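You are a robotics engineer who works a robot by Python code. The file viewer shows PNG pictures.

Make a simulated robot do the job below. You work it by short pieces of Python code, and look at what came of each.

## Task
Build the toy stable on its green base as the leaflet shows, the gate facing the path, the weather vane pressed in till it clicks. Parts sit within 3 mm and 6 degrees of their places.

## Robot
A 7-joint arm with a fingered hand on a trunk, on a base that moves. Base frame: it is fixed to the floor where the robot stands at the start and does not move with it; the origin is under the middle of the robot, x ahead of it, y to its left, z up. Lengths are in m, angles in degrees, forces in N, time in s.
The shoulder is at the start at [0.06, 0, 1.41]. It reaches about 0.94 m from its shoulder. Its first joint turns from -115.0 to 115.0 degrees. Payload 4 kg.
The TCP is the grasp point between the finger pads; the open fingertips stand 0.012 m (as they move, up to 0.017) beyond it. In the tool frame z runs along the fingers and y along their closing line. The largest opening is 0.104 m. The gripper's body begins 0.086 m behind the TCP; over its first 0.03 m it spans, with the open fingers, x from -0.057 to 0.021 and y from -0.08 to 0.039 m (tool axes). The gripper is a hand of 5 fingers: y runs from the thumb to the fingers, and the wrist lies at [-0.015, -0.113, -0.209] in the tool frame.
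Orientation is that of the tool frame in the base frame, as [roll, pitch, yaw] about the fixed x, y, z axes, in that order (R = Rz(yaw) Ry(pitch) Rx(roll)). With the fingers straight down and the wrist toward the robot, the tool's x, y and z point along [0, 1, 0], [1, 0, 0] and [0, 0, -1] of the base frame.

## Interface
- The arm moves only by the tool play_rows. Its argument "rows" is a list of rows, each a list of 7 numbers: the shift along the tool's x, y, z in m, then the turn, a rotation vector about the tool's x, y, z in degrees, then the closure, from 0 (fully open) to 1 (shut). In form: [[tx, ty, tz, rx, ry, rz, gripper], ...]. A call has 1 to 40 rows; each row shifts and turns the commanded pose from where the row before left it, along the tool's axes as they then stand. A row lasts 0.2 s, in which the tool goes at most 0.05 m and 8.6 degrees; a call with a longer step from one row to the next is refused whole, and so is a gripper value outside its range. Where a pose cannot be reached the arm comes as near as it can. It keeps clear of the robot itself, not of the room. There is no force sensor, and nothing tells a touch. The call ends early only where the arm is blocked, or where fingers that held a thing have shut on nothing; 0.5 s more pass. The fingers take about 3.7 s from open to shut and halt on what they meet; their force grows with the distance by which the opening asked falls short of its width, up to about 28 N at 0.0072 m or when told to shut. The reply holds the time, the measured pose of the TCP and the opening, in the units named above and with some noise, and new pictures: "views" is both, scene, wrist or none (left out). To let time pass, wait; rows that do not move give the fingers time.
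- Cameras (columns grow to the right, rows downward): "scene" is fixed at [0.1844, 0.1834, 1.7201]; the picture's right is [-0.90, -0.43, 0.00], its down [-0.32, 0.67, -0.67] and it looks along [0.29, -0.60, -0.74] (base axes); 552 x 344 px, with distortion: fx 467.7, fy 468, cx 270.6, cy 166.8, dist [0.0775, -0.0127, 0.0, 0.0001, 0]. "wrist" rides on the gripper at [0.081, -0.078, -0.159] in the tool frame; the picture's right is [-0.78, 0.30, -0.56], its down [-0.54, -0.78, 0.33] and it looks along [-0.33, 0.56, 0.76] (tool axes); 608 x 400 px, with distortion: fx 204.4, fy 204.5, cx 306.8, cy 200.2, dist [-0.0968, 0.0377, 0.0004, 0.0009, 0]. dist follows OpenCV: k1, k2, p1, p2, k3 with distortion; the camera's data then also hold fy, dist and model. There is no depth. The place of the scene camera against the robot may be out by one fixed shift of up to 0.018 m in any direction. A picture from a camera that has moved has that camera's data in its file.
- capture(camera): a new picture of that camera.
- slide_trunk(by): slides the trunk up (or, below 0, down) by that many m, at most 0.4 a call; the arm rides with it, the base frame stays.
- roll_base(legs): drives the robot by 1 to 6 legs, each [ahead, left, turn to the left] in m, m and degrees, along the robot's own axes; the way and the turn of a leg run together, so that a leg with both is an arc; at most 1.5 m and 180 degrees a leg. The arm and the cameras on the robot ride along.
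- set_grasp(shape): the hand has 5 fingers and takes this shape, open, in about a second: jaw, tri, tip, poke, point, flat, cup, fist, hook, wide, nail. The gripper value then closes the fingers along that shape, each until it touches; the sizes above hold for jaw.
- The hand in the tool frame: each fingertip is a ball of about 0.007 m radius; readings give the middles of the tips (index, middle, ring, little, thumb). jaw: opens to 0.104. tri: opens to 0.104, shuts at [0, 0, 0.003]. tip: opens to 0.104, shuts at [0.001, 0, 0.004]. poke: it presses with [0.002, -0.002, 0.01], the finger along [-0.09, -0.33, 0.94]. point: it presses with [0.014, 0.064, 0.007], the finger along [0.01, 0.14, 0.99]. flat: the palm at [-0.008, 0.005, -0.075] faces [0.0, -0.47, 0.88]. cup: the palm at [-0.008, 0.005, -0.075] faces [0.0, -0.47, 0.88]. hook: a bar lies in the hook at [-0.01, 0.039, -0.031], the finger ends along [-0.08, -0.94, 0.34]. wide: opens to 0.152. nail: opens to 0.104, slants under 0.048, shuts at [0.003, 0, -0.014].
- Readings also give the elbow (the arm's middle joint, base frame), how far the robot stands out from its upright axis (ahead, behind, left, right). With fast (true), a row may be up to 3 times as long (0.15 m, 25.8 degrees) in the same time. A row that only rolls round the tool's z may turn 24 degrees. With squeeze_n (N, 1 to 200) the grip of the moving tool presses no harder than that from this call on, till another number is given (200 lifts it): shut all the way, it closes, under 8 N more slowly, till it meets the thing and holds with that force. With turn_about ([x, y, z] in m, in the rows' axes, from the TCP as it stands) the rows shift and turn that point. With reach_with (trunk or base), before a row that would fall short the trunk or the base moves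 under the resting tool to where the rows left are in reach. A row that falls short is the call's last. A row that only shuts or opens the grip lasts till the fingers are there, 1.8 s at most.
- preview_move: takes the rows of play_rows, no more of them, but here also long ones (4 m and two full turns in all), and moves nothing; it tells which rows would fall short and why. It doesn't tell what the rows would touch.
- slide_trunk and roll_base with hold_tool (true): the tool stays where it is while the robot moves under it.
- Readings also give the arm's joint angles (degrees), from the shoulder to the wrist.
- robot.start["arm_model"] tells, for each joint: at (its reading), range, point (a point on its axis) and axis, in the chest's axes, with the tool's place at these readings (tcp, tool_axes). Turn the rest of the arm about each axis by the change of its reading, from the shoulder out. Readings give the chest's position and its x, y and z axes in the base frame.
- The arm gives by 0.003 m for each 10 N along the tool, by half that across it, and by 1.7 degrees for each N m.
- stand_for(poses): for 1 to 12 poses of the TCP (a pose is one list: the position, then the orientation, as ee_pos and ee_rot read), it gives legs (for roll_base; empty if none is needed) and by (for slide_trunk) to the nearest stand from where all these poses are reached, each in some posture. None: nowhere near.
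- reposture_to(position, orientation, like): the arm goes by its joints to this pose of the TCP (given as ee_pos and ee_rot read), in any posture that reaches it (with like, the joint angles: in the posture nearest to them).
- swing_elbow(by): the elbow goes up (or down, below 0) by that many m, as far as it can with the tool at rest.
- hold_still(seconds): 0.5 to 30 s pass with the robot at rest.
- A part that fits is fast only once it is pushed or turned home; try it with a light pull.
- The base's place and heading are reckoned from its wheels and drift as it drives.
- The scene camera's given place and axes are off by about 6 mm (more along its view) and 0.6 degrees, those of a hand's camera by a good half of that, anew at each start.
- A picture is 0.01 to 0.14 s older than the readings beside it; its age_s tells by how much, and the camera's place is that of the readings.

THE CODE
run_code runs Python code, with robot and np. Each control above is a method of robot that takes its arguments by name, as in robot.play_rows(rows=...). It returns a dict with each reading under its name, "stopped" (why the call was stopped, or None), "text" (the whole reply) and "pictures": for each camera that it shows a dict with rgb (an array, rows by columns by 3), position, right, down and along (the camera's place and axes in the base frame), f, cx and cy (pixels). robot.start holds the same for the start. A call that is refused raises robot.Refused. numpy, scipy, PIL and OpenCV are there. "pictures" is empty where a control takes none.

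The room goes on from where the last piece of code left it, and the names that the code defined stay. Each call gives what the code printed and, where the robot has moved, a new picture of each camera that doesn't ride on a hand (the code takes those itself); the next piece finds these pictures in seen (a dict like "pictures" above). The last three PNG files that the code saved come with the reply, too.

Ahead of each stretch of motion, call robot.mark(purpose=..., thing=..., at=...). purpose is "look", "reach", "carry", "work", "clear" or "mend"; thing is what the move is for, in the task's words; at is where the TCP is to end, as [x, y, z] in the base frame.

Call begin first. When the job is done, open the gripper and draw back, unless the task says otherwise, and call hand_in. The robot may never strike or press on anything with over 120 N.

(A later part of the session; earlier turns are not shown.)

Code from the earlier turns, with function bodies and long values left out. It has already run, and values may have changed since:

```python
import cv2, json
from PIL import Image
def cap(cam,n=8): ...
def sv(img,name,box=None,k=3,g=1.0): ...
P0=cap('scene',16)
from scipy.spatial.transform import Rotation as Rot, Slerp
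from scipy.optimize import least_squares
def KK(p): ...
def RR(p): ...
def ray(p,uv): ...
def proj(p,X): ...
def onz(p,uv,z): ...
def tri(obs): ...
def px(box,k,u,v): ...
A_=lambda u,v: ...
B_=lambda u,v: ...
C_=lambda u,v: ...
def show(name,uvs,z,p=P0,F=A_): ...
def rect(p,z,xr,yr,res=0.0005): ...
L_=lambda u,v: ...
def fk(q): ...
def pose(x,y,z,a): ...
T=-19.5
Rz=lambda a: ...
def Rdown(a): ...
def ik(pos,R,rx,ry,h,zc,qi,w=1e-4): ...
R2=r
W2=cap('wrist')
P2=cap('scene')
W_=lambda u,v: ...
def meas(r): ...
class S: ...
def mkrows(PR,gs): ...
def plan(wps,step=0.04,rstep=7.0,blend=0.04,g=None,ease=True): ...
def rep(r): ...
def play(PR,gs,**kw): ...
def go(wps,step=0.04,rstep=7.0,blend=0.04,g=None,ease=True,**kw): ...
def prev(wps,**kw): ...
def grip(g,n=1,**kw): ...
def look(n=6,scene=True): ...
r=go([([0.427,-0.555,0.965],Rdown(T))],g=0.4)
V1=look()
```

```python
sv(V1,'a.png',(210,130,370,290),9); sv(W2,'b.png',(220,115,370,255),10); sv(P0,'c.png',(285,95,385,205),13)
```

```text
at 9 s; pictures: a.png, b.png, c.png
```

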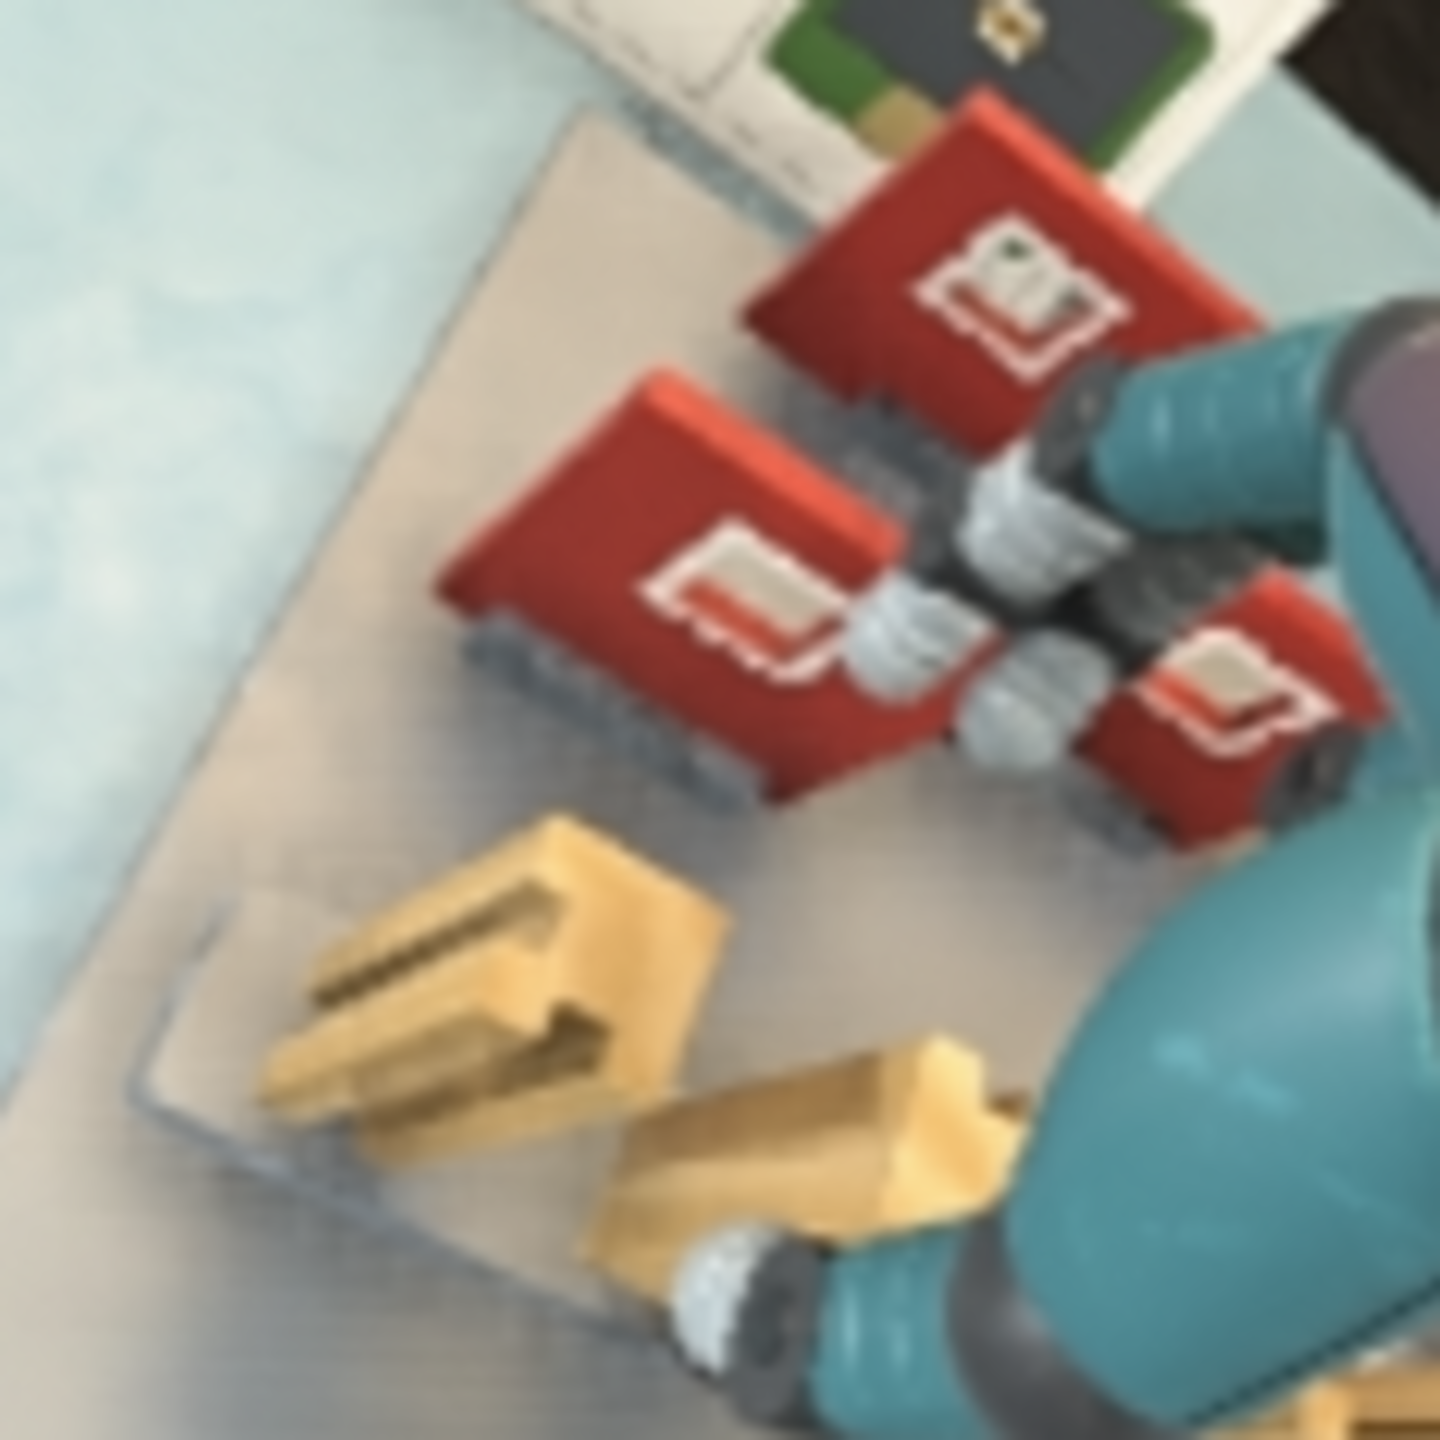

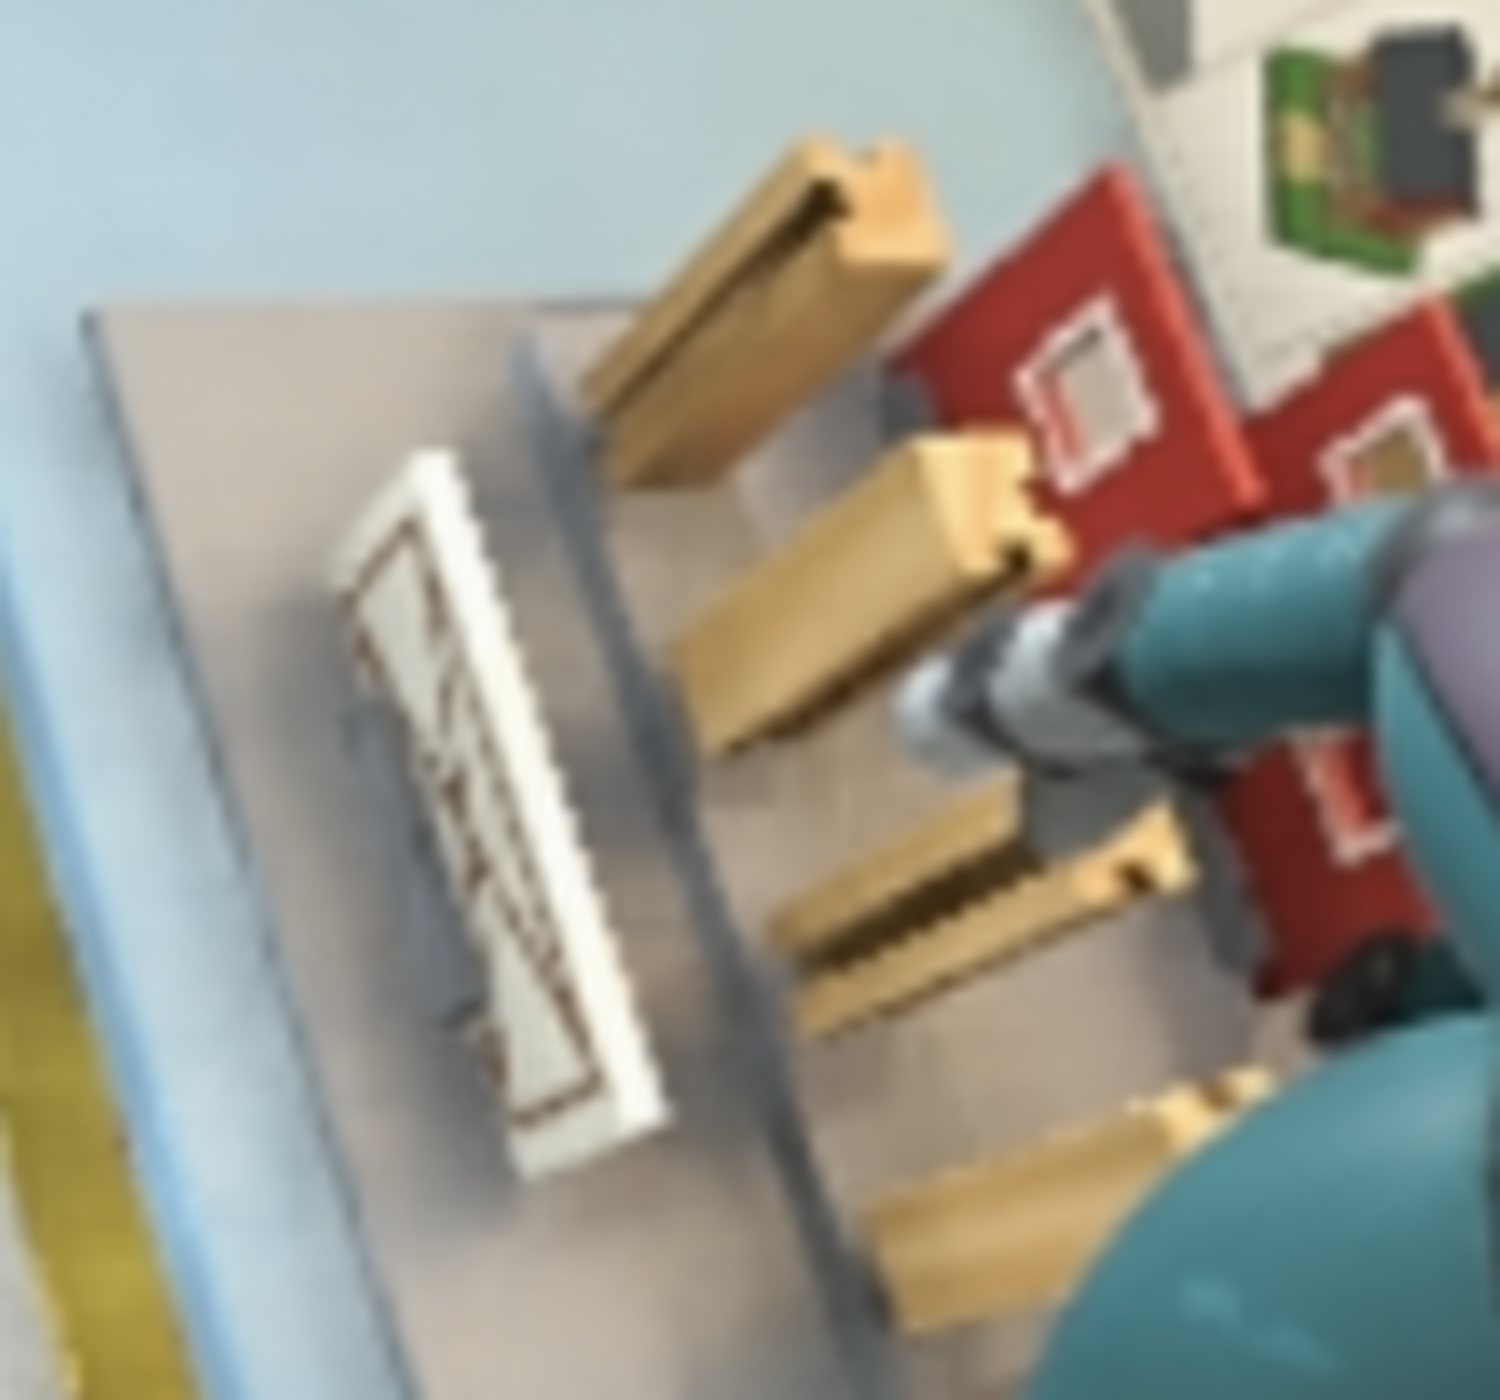

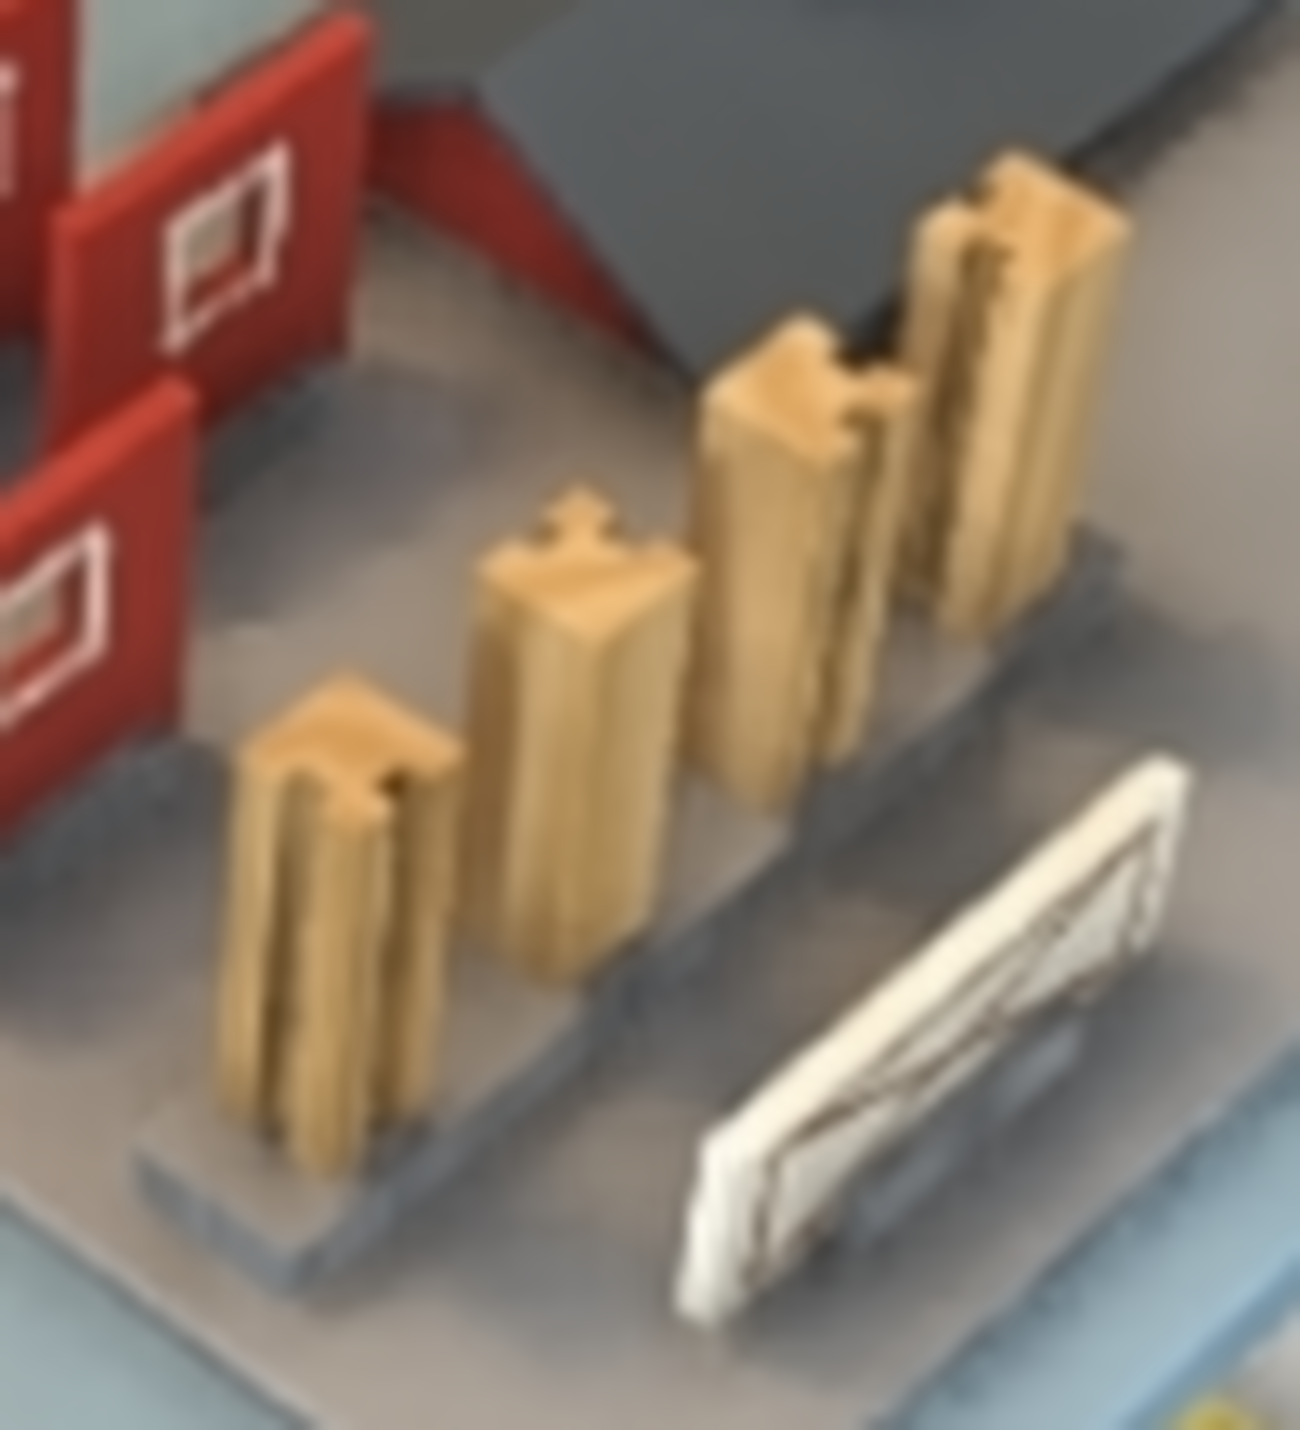

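```python
PAR={};PRI={}
def addp(n,v,s): PAR[n]=np.array(v,float); PRI[n]=(np.array(v,float),np.array(s,float)*np.ones(len(v)))
addp('sc',[0]*6,[.012]*3+[.8]*3); addp('wc',[0]*6,[.004]*3+[.4]*3)
def rv(a): return cv2.Rodrigues(np.radians(np.asarray(a,float)))[0]
CT=np.array([0.081,-0.078,-0.159])
def cam(p,P=None):
    P=P or PAR; q={k:p[k] for k in('f','fy','cx','cy','dist','rgb')}
    if 'R0' not in p: p['R0']=RR(p)
    R=p['R0']; o=np.array(p['position'])
    if p['f']>300: o=o+P['sc'][:3]; R=R@rv(P['sc'][3:])
    else:
        o=o+R@P['wc'][:3]; R=R@rv(P['wc'][3:]); k='v%d'%p['id']
        if k in P: D=rv(P[k][3:]); o=p['tp']+D@(o-p['tp'])+P[k][:3]; R=D@R
    q['position']=o;q['right'],q['down'],q['along']=R.T; return q
def solve(free,resf,loss='soft_l1',cov=False):
    idx=np.cumsum([0]+[len(PAR[k]) for k in free])
    def un(x):
        P=dict(PAR)
        for i,k in enumerate(free): P[k]=PRI[k][0]+x[idx[i]:idx[i+1]]*PRI[k][1]
        return P
    def f(x):
        r=resf(un(x)); r=np.sign(r)*np.sqrt(4*np.log1p(r*r/4)) if loss else r
        return np.r_[r*WT[0],x]
    s=least_squares(f,np.concatenate([(PAR[k]-PRI[k][0])/PRI[k][1] for k in free]),method='lm',max_nfev=40*(idx[-1]+1),xtol=1e-4,ftol=1e-5)
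    PAR.update(un(s.x)); sd=np.sqrt(np.diag(np.linalg.inv(s.jac.T@s.jac)))
    return {k:sd[idx[i]:idx[i+1]]*PRI[k][1] for i,k in enumerate(free)}
WT=[1.0]
a1=lambda u,v:px((210,130),9,u,v); b2=lambda u,v:px((220,115),10,u,v); c0=lambda u,v:px((285,95),13,u,v)
PTS={'hFL':[(P0,B_(531,849)),(W2,W_(611,40))],'hBL':[(P0,B_(278,599)),(W2,W_(686,70))],
'hBR':[(P0,B_(741,233)),(W2,W_(728,162)),(V1,W_(253,141))],'hFR':[(P0,B_(994,446)),(W2,W_(653,144)),(V1,W_(37,225))],
'trayFL':[(P0,A_(756,1163)),(W2,b2(92,310)),(V1,W_(446,778))],'trayFR':[(P0,A_(1497,490)),(W2,W_(751,930))],'trayBL':[(P0,A_(58,652)),(V1,a1(583,108))],
'p1BL':[(P0,c0(238,752)),(W2,b2(905,140)),(V1,a1(558,812))],'p1BR':[(P0,c0(347,672)),(W2,b2(950,262)),(V1,a1(733,912))],
'p1FR':[(P0,c0(467,748)),(W2,b2(838,262)),(V1,a1(668,1097))],'p1FL':[(P0,c0(355,830)),(W2,b2(803,138)),(V1,a1(483,1005))],
'p1bFL':[(P0,c0(330,1185)),(W2,b2(580,388)),(V1,a1(250,1098))],'p1bFR':[(P0,c0(432,1112)),(W2,b2(612,490)),(V1,a1(388,1168))],
'p2FL':[(P0,c0(592,643)),(W2,b2(917,437))],'p2BL':[(P0,c0(475,568)),(W2,b2(1022,432)),(V1,a1(925,1030))],
's1TL':[(P0,A_(347,605)),(W2,b2(1118,165)),(V1,a1(652,378))],'s1TR':[(P0,c0(185,385)),(W2,b2(1255,497))],'s1bL':[(P0,A_(358,798)),(V1,a1(435,592))],
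'bTL':[(P0,A_(208,412)),(W2,b2(1437,295)),(V1,a1(980,92))],'bbL':[(P0,A_(220,606)),(V1,a1(742,322))],
'gTL':[(P0,c0(718,1145)),(W2,b2(432,452)),(V1,W_(595,757))],'gTR':[(P0,c0(1175,765)),(W2,b2(648,1125)),(V1,W_(815,837))],'gbL':[(P0,c0(708,1328)),(W2,b2(330,565))],
'leafTR':[(P0,L_(903,70)),(W2,W_(1139,353)),(V1,W_(1043,159))],'leafBL':[(P0,L_(438,1160)),(W2,W_(783,191)),(V1,W_(391,117))]}
for v in S.views: addp('v%d'%v['id'],[0]*6,[.0003]*3+[.06]*3)
def ptres(P):
    out=[];C={}
    for k,ob in PTS.items():
        o=[]
        for p,uv in ob:
            if id(p) not in C: C[id(p)]=cam(p,P)
            o.append((C[id(p)],uv))
        X,_=tri(o)
        for q,uv in o: out+=list((proj(q,X)[0]-uv)/0.4)
    return np.array(out)
for k,ob in PTS.items(): print(k,*tri([(cam(p),uv) for p,uv in ob]))
sd=solve(['sc','wc','v0','v1'],ptres)
for k in sd: print(k,PAR[k],sd[k])
for k,ob in PTS.items(): print(k,*tri([(cam(p),uv) for p,uv in ob]))
for v in (V1,):
    print((proj(cam(v),v['tp']+v['tips']@v['tR'].T)-[210,130]+.5)*9,(proj(v,v['tp']+v['tips']@v['tR'].T)-[210,130]+.5)*9)
    print(v['tR'].T@(v['position']-v['tp']),v['tR'].T@RR(v))
```

```text
hFL [ 0.6183 -0.1073  0.8146] [array([-0.7, -1.2]), array([-1. ,  0.1])]
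hBL [ 0.7214 -0.1374  0.8143] [array([-0.3, -0.6]), array([-0.4,  0.1])]
hBR [ 0.6785 -0.2907  0.8156] [array([-0.8, -1.5]), array([0.1, 0.5]), array([-3.5,  1. ])]
hFR [ 0.5766 -0.261   0.8133] [array([-1.5, -1.8]), array([0. , 0.7]), array([-6.7,  1.9])]
trayFL [ 0.341  -0.474   0.7948] [array([-4.2, -1. ]), array([0.3, 1.2]), array([-2.2,  8.5])]
trayFR [ 0.1798 -0.8723  0.8402] [array([-1.2, -1.5]), array([-3.1,  1.3])]
trayBL [ 0.6557 -0.5735  0.8166] [array([-0.3, -0.9]), array([-0.9,  0.8])]
p1BL [ 0.4502 -0.5441  0.9158] [array([-2.6, -0.4]), array([ 0.7, -0.6]), array([0.3, 6.5])]
p1BR [ 0.4407 -0.571   0.9156] [array([-3. , -0.3]), array([ 0.9, -0.4]), array([0.5, 7. ])]
p1FR [ 0.4144 -0.5629  0.9145] [array([-3.3, -0.2]), array([ 1.2, -0.1]), array([0. , 8.1])]
p1FL [ 0.4244 -0.5367  0.9145] [array([-2.8, -0.6]), array([ 0.4, -0.2]), array([0.1, 6.6])]
p1bFL [ 0.4245 -0.5362  0.8164] [array([-3.3, -1.1]), array([-0.1,  0.1]), array([-0.2,  5.9])]
p1bFR [ 0.4146 -0.5611  0.8169] [array([-3.8, -1.1]), array([-0.1,  0.2]), array([-0.1,  6.5])]
p2FL [ 0.396  -0.5986  0.9183] [array([-0.2, -0.6]), array([-0.8,  0.1])]
p2BL [ 0.4302 -0.6069  0.9136] [array([-3.4,  0.1]), array([ 0.2, -0.3]), array([2.3, 6.4])]
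s1TL [ 0.5309 -0.5608  0.9017] [array([-1.6,  0.5]), array([ 0.7, -1.1]), array([1.4, 4.1])]
s1TR [ 0.4958 -0.644   0.9036] [array([0. , 0.1]), array([ 0.1, -0. ])]
s1bL [ 0.5225 -0.5523  0.8208] [array([-1.7, -1.8]), array([-1.8,  3.5])]
bTL [ 0.6185 -0.6259  0.9041] [array([-1.6,  1.2]), array([ 0.9, -1.3]), array([2. , 3.5])]
bbL [ 0.6033 -0.609   0.832 ] [array([-0.3, -0.9]), array([-1. ,  0.8])]
gTL [ 0.3554 -0.5435  0.8482] [array([-4.9,  0.9]), array([-0.8, -0.6]), array([5.2, 8.3])]
gTR [ 0.3088 -0.6789  0.847 ] [array([-4.7, -0.2]), array([-0. ,  1.9]), array([1.2, 7.2])]
gbL [ 0.3436 -0.5453  0.8067] [array([-1.1, -1.4]), array([-2. ,  0.4])]
leafTR [ 0.7822 -0.7603  1.0503] [array([-1.7,  2.5]), array([ 1.4, -0.5]), array([2.5, 1.6])]
leafBL [ 0.7764 -0.3268  0.7985] [array([-0.3, -1.4]), array([-0.1,  0.7]), array([-2.6, -0.3])]
sc [ 0.0033 -0.0058 -0.0096 -0.0266 -0.5354  0.1121] [0.0065 0.0081 0.0068 0.2684 0.3085 0.2677]
wc [-0.0004  0.0032 -0.0031 -0.3869  0.0253  0.1213] [0.0033 0.0024 0.0033 0.19   0.1703 0.2654]
v0 [ 0.     -0.      0.0001 -0.0109 -0.0114  0.0137] [0.0003 0.0003 0.0003 0.0588 0.0577 0.0523]
v1 [-0.      0.     -0.0001  0.016   0.0032 -0.0193] [0.0003 0.0003 0.0003 0.058  0.0588 0.0523]
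hFL [ 0.6266 -0.1057  0.8078] [array([-0.1, -0.1]), array([-0.1,  0. ])]
hBL [ 0.7313 -0.1361  0.8066] [array([0.1, 0.2]), array([ 0.1, -0. ])]
hBR [ 0.6872 -0.2886  0.8066] [array([-0. , -0.1]), array([-0.1,  0.1]), array([-0.1, -0.1])]
hFR [ 0.5825 -0.2582  0.806 ] [array([0., 0.]), array([-0.1, -0.1]), array([ 0.8, -0. ])]
trayFL [ 0.3433 -0.4734  0.7877] [array([-0.1,  0.2]), array([0.5, 0. ]), array([-0.2,  0.7])]
trayFR [ 0.1903 -0.9214  0.7831] [array([0., 0.]), array([ 0.1, -0. ])]
trayBL [ 0.6773 -0.587   0.7879] [array([-0., -0.]), array([-0.,  0.])]
p1BL [ 0.4561 -0.5463  0.9059] [array([0.2, 0. ]), array([0.2, 0.1]), array([-0.3, -0.2])]
p1BR [ 0.4462 -0.5739  0.9059] [array([ 0.1, -0.1]), array([0.3, 0.1]), array([-0.6,  0.2])]
p1FR [ 0.4188 -0.565   0.9057] [array([0.1, 0.1]), array([0.8, 0.1]), array([-0.9,  0.5])]
p1FL [ 0.4292 -0.5382  0.9056] [array([ 0.4, -0.1]), array([-0.1,  0.1]), array([-0.3, -0.9])]
p1bFL [ 0.4291 -0.5378  0.8055] [array([-0., -0.]), array([-0.3, -0.1]), array([ 0.3, -0.2])]
p1bFR [ 0.419  -0.5633  0.806 ] [array([-0.3, -0.3]), array([-0.3,  0. ]), array([0.1, 0.3])]
p2FL [ 0.4087 -0.6016  0.9044] [array([-0. , -0.1]), array([-0.1,  0. ])]
p2BL [ 0.4352 -0.6105  0.9042] [array([0. , 0.1]), array([-0.4, -0. ]), array([ 0.6, -0.4])]
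s1TL [ 0.5402 -0.5647  0.8897] [array([0.2, 0.7]), array([ 0.2, -0.1]), array([ 0.7, -0.4])]
s1TR [ 0.5108 -0.6494  0.8891] [array([-0., -0.]), array([-0.,  0.])]
s1bL [ 0.5363 -0.5636  0.7931] [array([-0.1, -0.1]), array([-0.1,  0.2])]
bTL [ 0.6312 -0.6329  0.8913] [array([-0.3,  0.7]), array([ 0.4, -0.2]), array([0.7, 0.5])]
bbL [ 0.6284 -0.6321  0.7934] [array([0., 0.]), array([ 0., -0.])]
gTL [ 0.3581 -0.5442  0.8404] [array([-0.8,  1.6]), array([-0.8, -1.4]), array([5.3, 0.4])]
gTR [ 0.3106 -0.6813  0.8398] [array([ 0.2, -0.2]), array([-0.1, -0. ]), array([-0.3, -0.4])]
gbL [ 0.3539 -0.5472  0.7909] [array([0., 0.]), array([ 0., -0.])]
leafTR [ 0.7947 -0.7692  1.0438] [array([-0.,  0.]), array([ 0.3, -0.1]), array([-0.2,  0.3])]
leafBL [ 0.7881 -0.3257  0.7877] [array([ 0.1, -0.4]), array([-0.3,  0.5]), array([-0.7, -1.2])]
[[ 884.0067  613.7972]
 [ 998.7206  693.8827]
 [1417.6431  998.9587]
 [1555.5831 1047.6165]
 [ 725.9199 1273.011 ]] [[ 881.4622  654.2845]
 [ 997.6736  735.0325]
 [1423.6536 1058.5859]
 [1564.2637 1108.4992]
 [ 718.2651 1330.6529]]
[ 0.081  -0.0791 -0.1585] [[-0.7765 -0.5348 -0.3331]
 [ 0.2966 -0.7767  0.5557]
 [-0.5559  0.3328  0.7617]]
at 9 s; pictures: none, as the robot has not moved
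```

```python
PTS['gTL']=PTS['gTL'][:2]
def ov(p,name,box,k,segs=(),balls=(),pts=(),g=1.0,raw=False):
    img=p['rgb'][box[1]:box[3],box[0]:box[2]]
    im=(255*(cv2.resize(img.astype(np.float32),None,fx=k,fy=k,interpolation=cv2.INTER_LANCZOS4).clip(0,255)/255)**g).astype(np.uint8).copy()
    q=cam(p); F=lambda uv:((np.array(uv)-box[:2]+.5)*k-.5)
    for s in segs:
        uv=F(proj(q,np.linspace(s[0],s[1],8)))
        if np.abs(uv).max()<1e4: cv2.polylines(im,[np.int32(uv*16)],False,(0,60,255),1,cv2.LINE_AA,4)
    for c,rad in balls:
        d=c-q['position'];d/=np.linalg.norm(d);e1=np.cross(d,[0,0,1.]);e1/=np.linalg.norm(e1);e2=np.cross(d,e1);t=np.linspace(0,6.283,30)[:,None]
        cv2.polylines(im,[np.int32(F(proj(q,c+rad*(np.cos(t)*e1+np.sin(t)*e2)))*16)],False,(255,0,255),1,cv2.LINE_AA,4)
    for uv in pts: cv2.circle(im,tuple(np.int32(F(uv)*16).tolist()),2*16,(255,0,255),-1,cv2.LINE_AA,4)
    if name: Image.fromarray(im).save(name)
    return im
def tipsw(v): return (v['tp']+v['tips']@v['tR'].T)[[0,1,4]]
W2['tips']=np.array(R2['fingertips'])
bl=lambda v:[(c,.007) for c in tipsw(v)]
Image.fromarray(np.hstack([ov(V1,None,(265,170,345,320),8,balls=bl(V1)),ov(W2,None,(265,170,345,320),8,balls=bl(W2))])).save('a.png')
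Image.fromarray(np.hstack([ov(V1['scene'],None,(285,90,355,160),11,balls=bl(V1)),ov(P2,None,(380,65,450,135),11,balls=bl(W2))])).save('b.png')
```

```text
at 9 s; pictures: a.png, b.png
```

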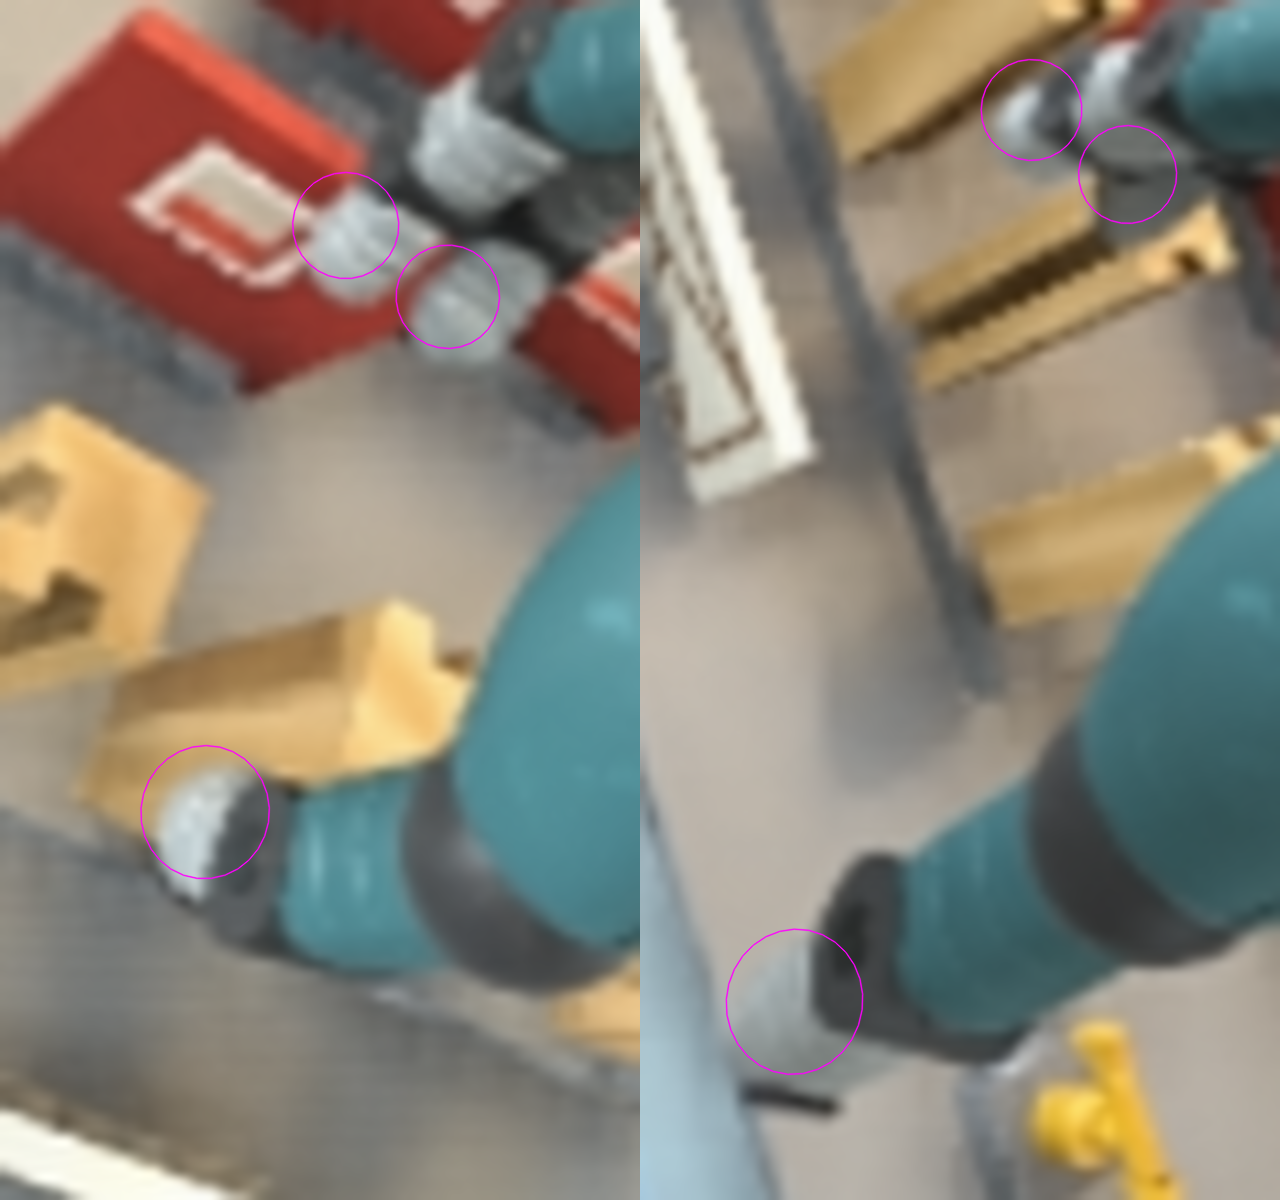

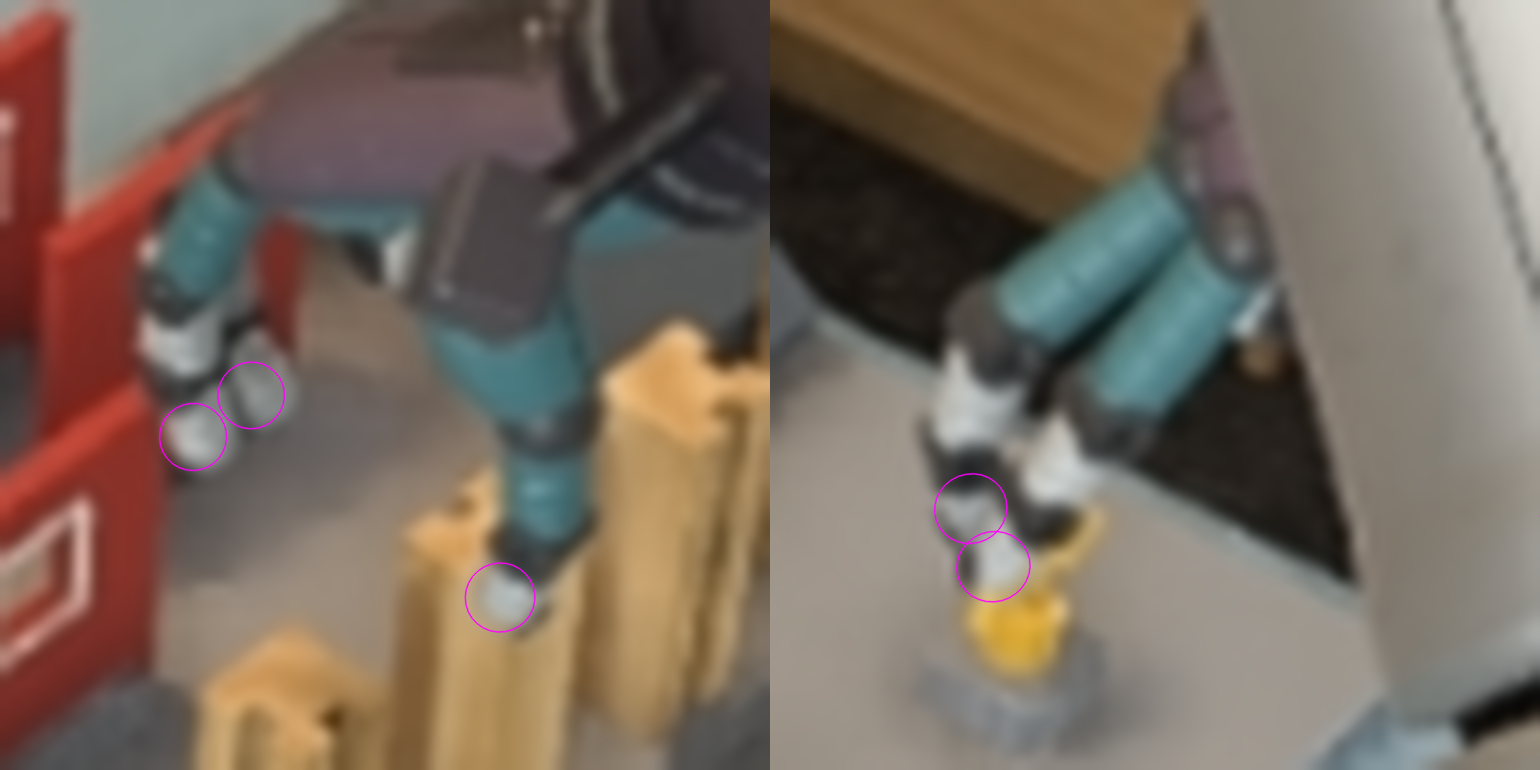

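```python
f1=lambda u,v:px((265,170),8,u,v); f2=lambda u,v:px((285,90),11,u,v)
t1=tipsw(V1); t0=tipsw(W2)
KN=[(V1,t1[0],f1(360,250),.7),(V1,t1[1],f1(462,315),.7),(V1,t1[2],f1(224,836),1.2),(W2,t0[0],f1(406,131),1.0),
    (P0,t1[0],f2(203,440),.5),(P0,t1[1],f2(262,398),.5),(P0,t1[2],f2(514,602),.6),(P0,t0[0],px((380,65),11,232,568),.7)]
def knres(P): return np.concatenate([(proj(cam(p,P),X)[0]-uv)/s for p,X,uv,s in KN])
sd=solve(['sc','wc','v0','v1'],lambda P:np.r_[ptres(P),knres(P)])
for k in sd: print(k,PAR[k],sd[k])
print(knres(PAR))
XX={}
for k,ob in PTS.items():
    XX[k],e=tri([(cam(p),uv) for p,uv in ob]); print(k,XX[k],e)
print(np.mean([XX[k] for k in('p1BL','p1BR','p1FL','p1FR')],0))
```

```text
sc [ 0.0073 -0.0024 -0.0013 -0.2584 -0.4523  0.4246] [0.0045 0.0053 0.005  0.2508 0.2619 0.1799]
wc [-0.0025 -0.0005 -0.0037 -0.6194  0.2216  0.4479] [0.0008 0.0008 0.0018 0.1393 0.1437 0.1892]
v0 [ 0.0001 -0.0001  0.0001 -0.0242 -0.0202  0.0009] [0.0003 0.0003 0.0003 0.0584 0.0572 0.0517]
v1 [-0.      0.0001 -0.0001  0.0288  0.0014 -0.0183] [0.0003 0.0003 0.0003 0.0576 0.0586 0.0522]
[-0.5564 -0.619  -0.6366  0.2019  0.0132 -0.0232 -0.8334 -0.16    0.3549 -0.4435  0.0549 -0.4027 -0.3922 -0.882  -0.4895 -0.5934]
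hFL [ 0.6339 -0.1029  0.8065] [array([-0.1, -0.2]), array([-0.1,  0. ])]
hBL [ 0.7394 -0.134   0.8052] [array([0.1, 0.2]), array([ 0.1, -0. ])]
hBR [ 0.6935 -0.2872  0.8054] [array([ 0. , -0.1]), array([-0.1,  0.1]), array([-0.1, -0.3])]
hFR [ 0.5881 -0.2561  0.8049] [array([ 0., -0.]), array([-0.2, -0.1]), array([ 0.8, -0.1])]
trayFL [ 0.346  -0.4705  0.7868] [array([-0.2,  0.2]), array([0.5, 0. ]), array([-0.2,  1. ])]
trayFR [ 0.1893 -0.9208  0.7799] [array([0., 0.]), array([ 0.1, -0. ])]
trayBL [ 0.6819 -0.5876  0.7857] [array([-0., -0.]), array([-0.,  0.])]
p1BL [ 0.4586 -0.5445  0.9058] [array([0.1, 0.1]), array([0.2, 0. ]), array([-0.1, -0.1])]
p1BR [ 0.4485 -0.5722  0.9057] [array([0., 0.]), array([0.4, 0. ]), array([-0.5,  0.3])]
p1FR [ 0.4211 -0.563   0.9055] [array([0. , 0.2]), array([0.8, 0.1]), array([-0.8,  0.7])]
p1FL [ 0.4316 -0.5362  0.9055] [array([0.3, 0. ]), array([-0.,  0.]), array([-0.1, -0.7])]
p1bFL [ 0.4317 -0.5358  0.8047] [array([-0.1, -0.1]), array([-0.3, -0.1]), array([ 0.3, -0.1])]
p1bFR [ 0.4214 -0.5613  0.8051] [array([-0.4, -0.3]), array([-0.3,  0. ]), array([0.1, 0.4])]
p2FL [ 0.4104 -0.5998  0.9044] [array([-0. , -0.1]), array([-0.1,  0. ])]
p2BL [ 0.4372 -0.6089  0.904 ] [array([-0. ,  0.2]), array([-0.3, -0.1]), array([ 0.8, -0.3])]
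s1TL [ 0.5431 -0.5636  0.8893] [array([0.2, 0.7]), array([ 0.3, -0.1]), array([ 0.8, -0.4])]
s1TR [ 0.513  -0.6485  0.8887] [array([-0., -0.]), array([-0.,  0.])]
s1bL [ 0.5395 -0.5627  0.7916] [array([-0.1, -0.1]), array([-0.1,  0.2])]
bTL [ 0.6343 -0.6329  0.8907] [array([-0.2,  0.7]), array([ 0.4, -0.2]), array([0.6, 0.4])]
bbL [ 0.6324 -0.6327  0.7911] [array([-0., -0.]), array([-0.,  0.])]
gTL [ 0.3592 -0.5457  0.8416] [array([0.1, 0.2]), array([ 0.3, -0.1])]
gTR [ 0.3116 -0.6789  0.8391] [array([ 0.2, -0.2]), array([-0.1, -0. ]), array([-0.3, -0.3])]
gbL [ 0.3559 -0.5446  0.7902] [array([-0., -0.]), array([-0.,  0.])]
leafTR [ 0.7977 -0.7711  1.0442] [array([-0., -0.]), array([ 0.2, -0.1]), array([-0.2,  0.3])]
leafBL [ 0.7951 -0.3251  0.7862] [array([ 0.1, -0.4]), array([-0.3,  0.5]), array([-0.8, -1.4])]
[ 0.4399 -0.554   0.9056]
at 9 s; pictures: none, as the robot has not moved
```

```python
def rebase(): S.p,S.R=meas(S.r)
rebase(); T=-19.0
r=go([([0.4399,-0.554,0.93],Rdown(T)),([0.4399,-0.554,0.890],None)],step=0.025,blend=0.015)
V2=look(); 
Image.fromarray(np.hstack([ov(V2,None,(240,165,350,305),8,balls=bl(V2)),ov(V2['scene'],None,(290,120,340,200),14,balls=bl(V2))])).save('a.png')
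```

```text
t 11.0 pos [ 0.4379 -0.5517  0.8853] err mm [-2.   2.3 -4.7] rot err [ 0.09 -0.03  0.  ] w 0.0619 stop None q [34.9, 62.9, -40.9, 118.4, -45.9, -50.8, 49.5] elb [0.3859, -0.3315, 1.3801]
view 2
at 11 s; pictures: scene, a.png
```

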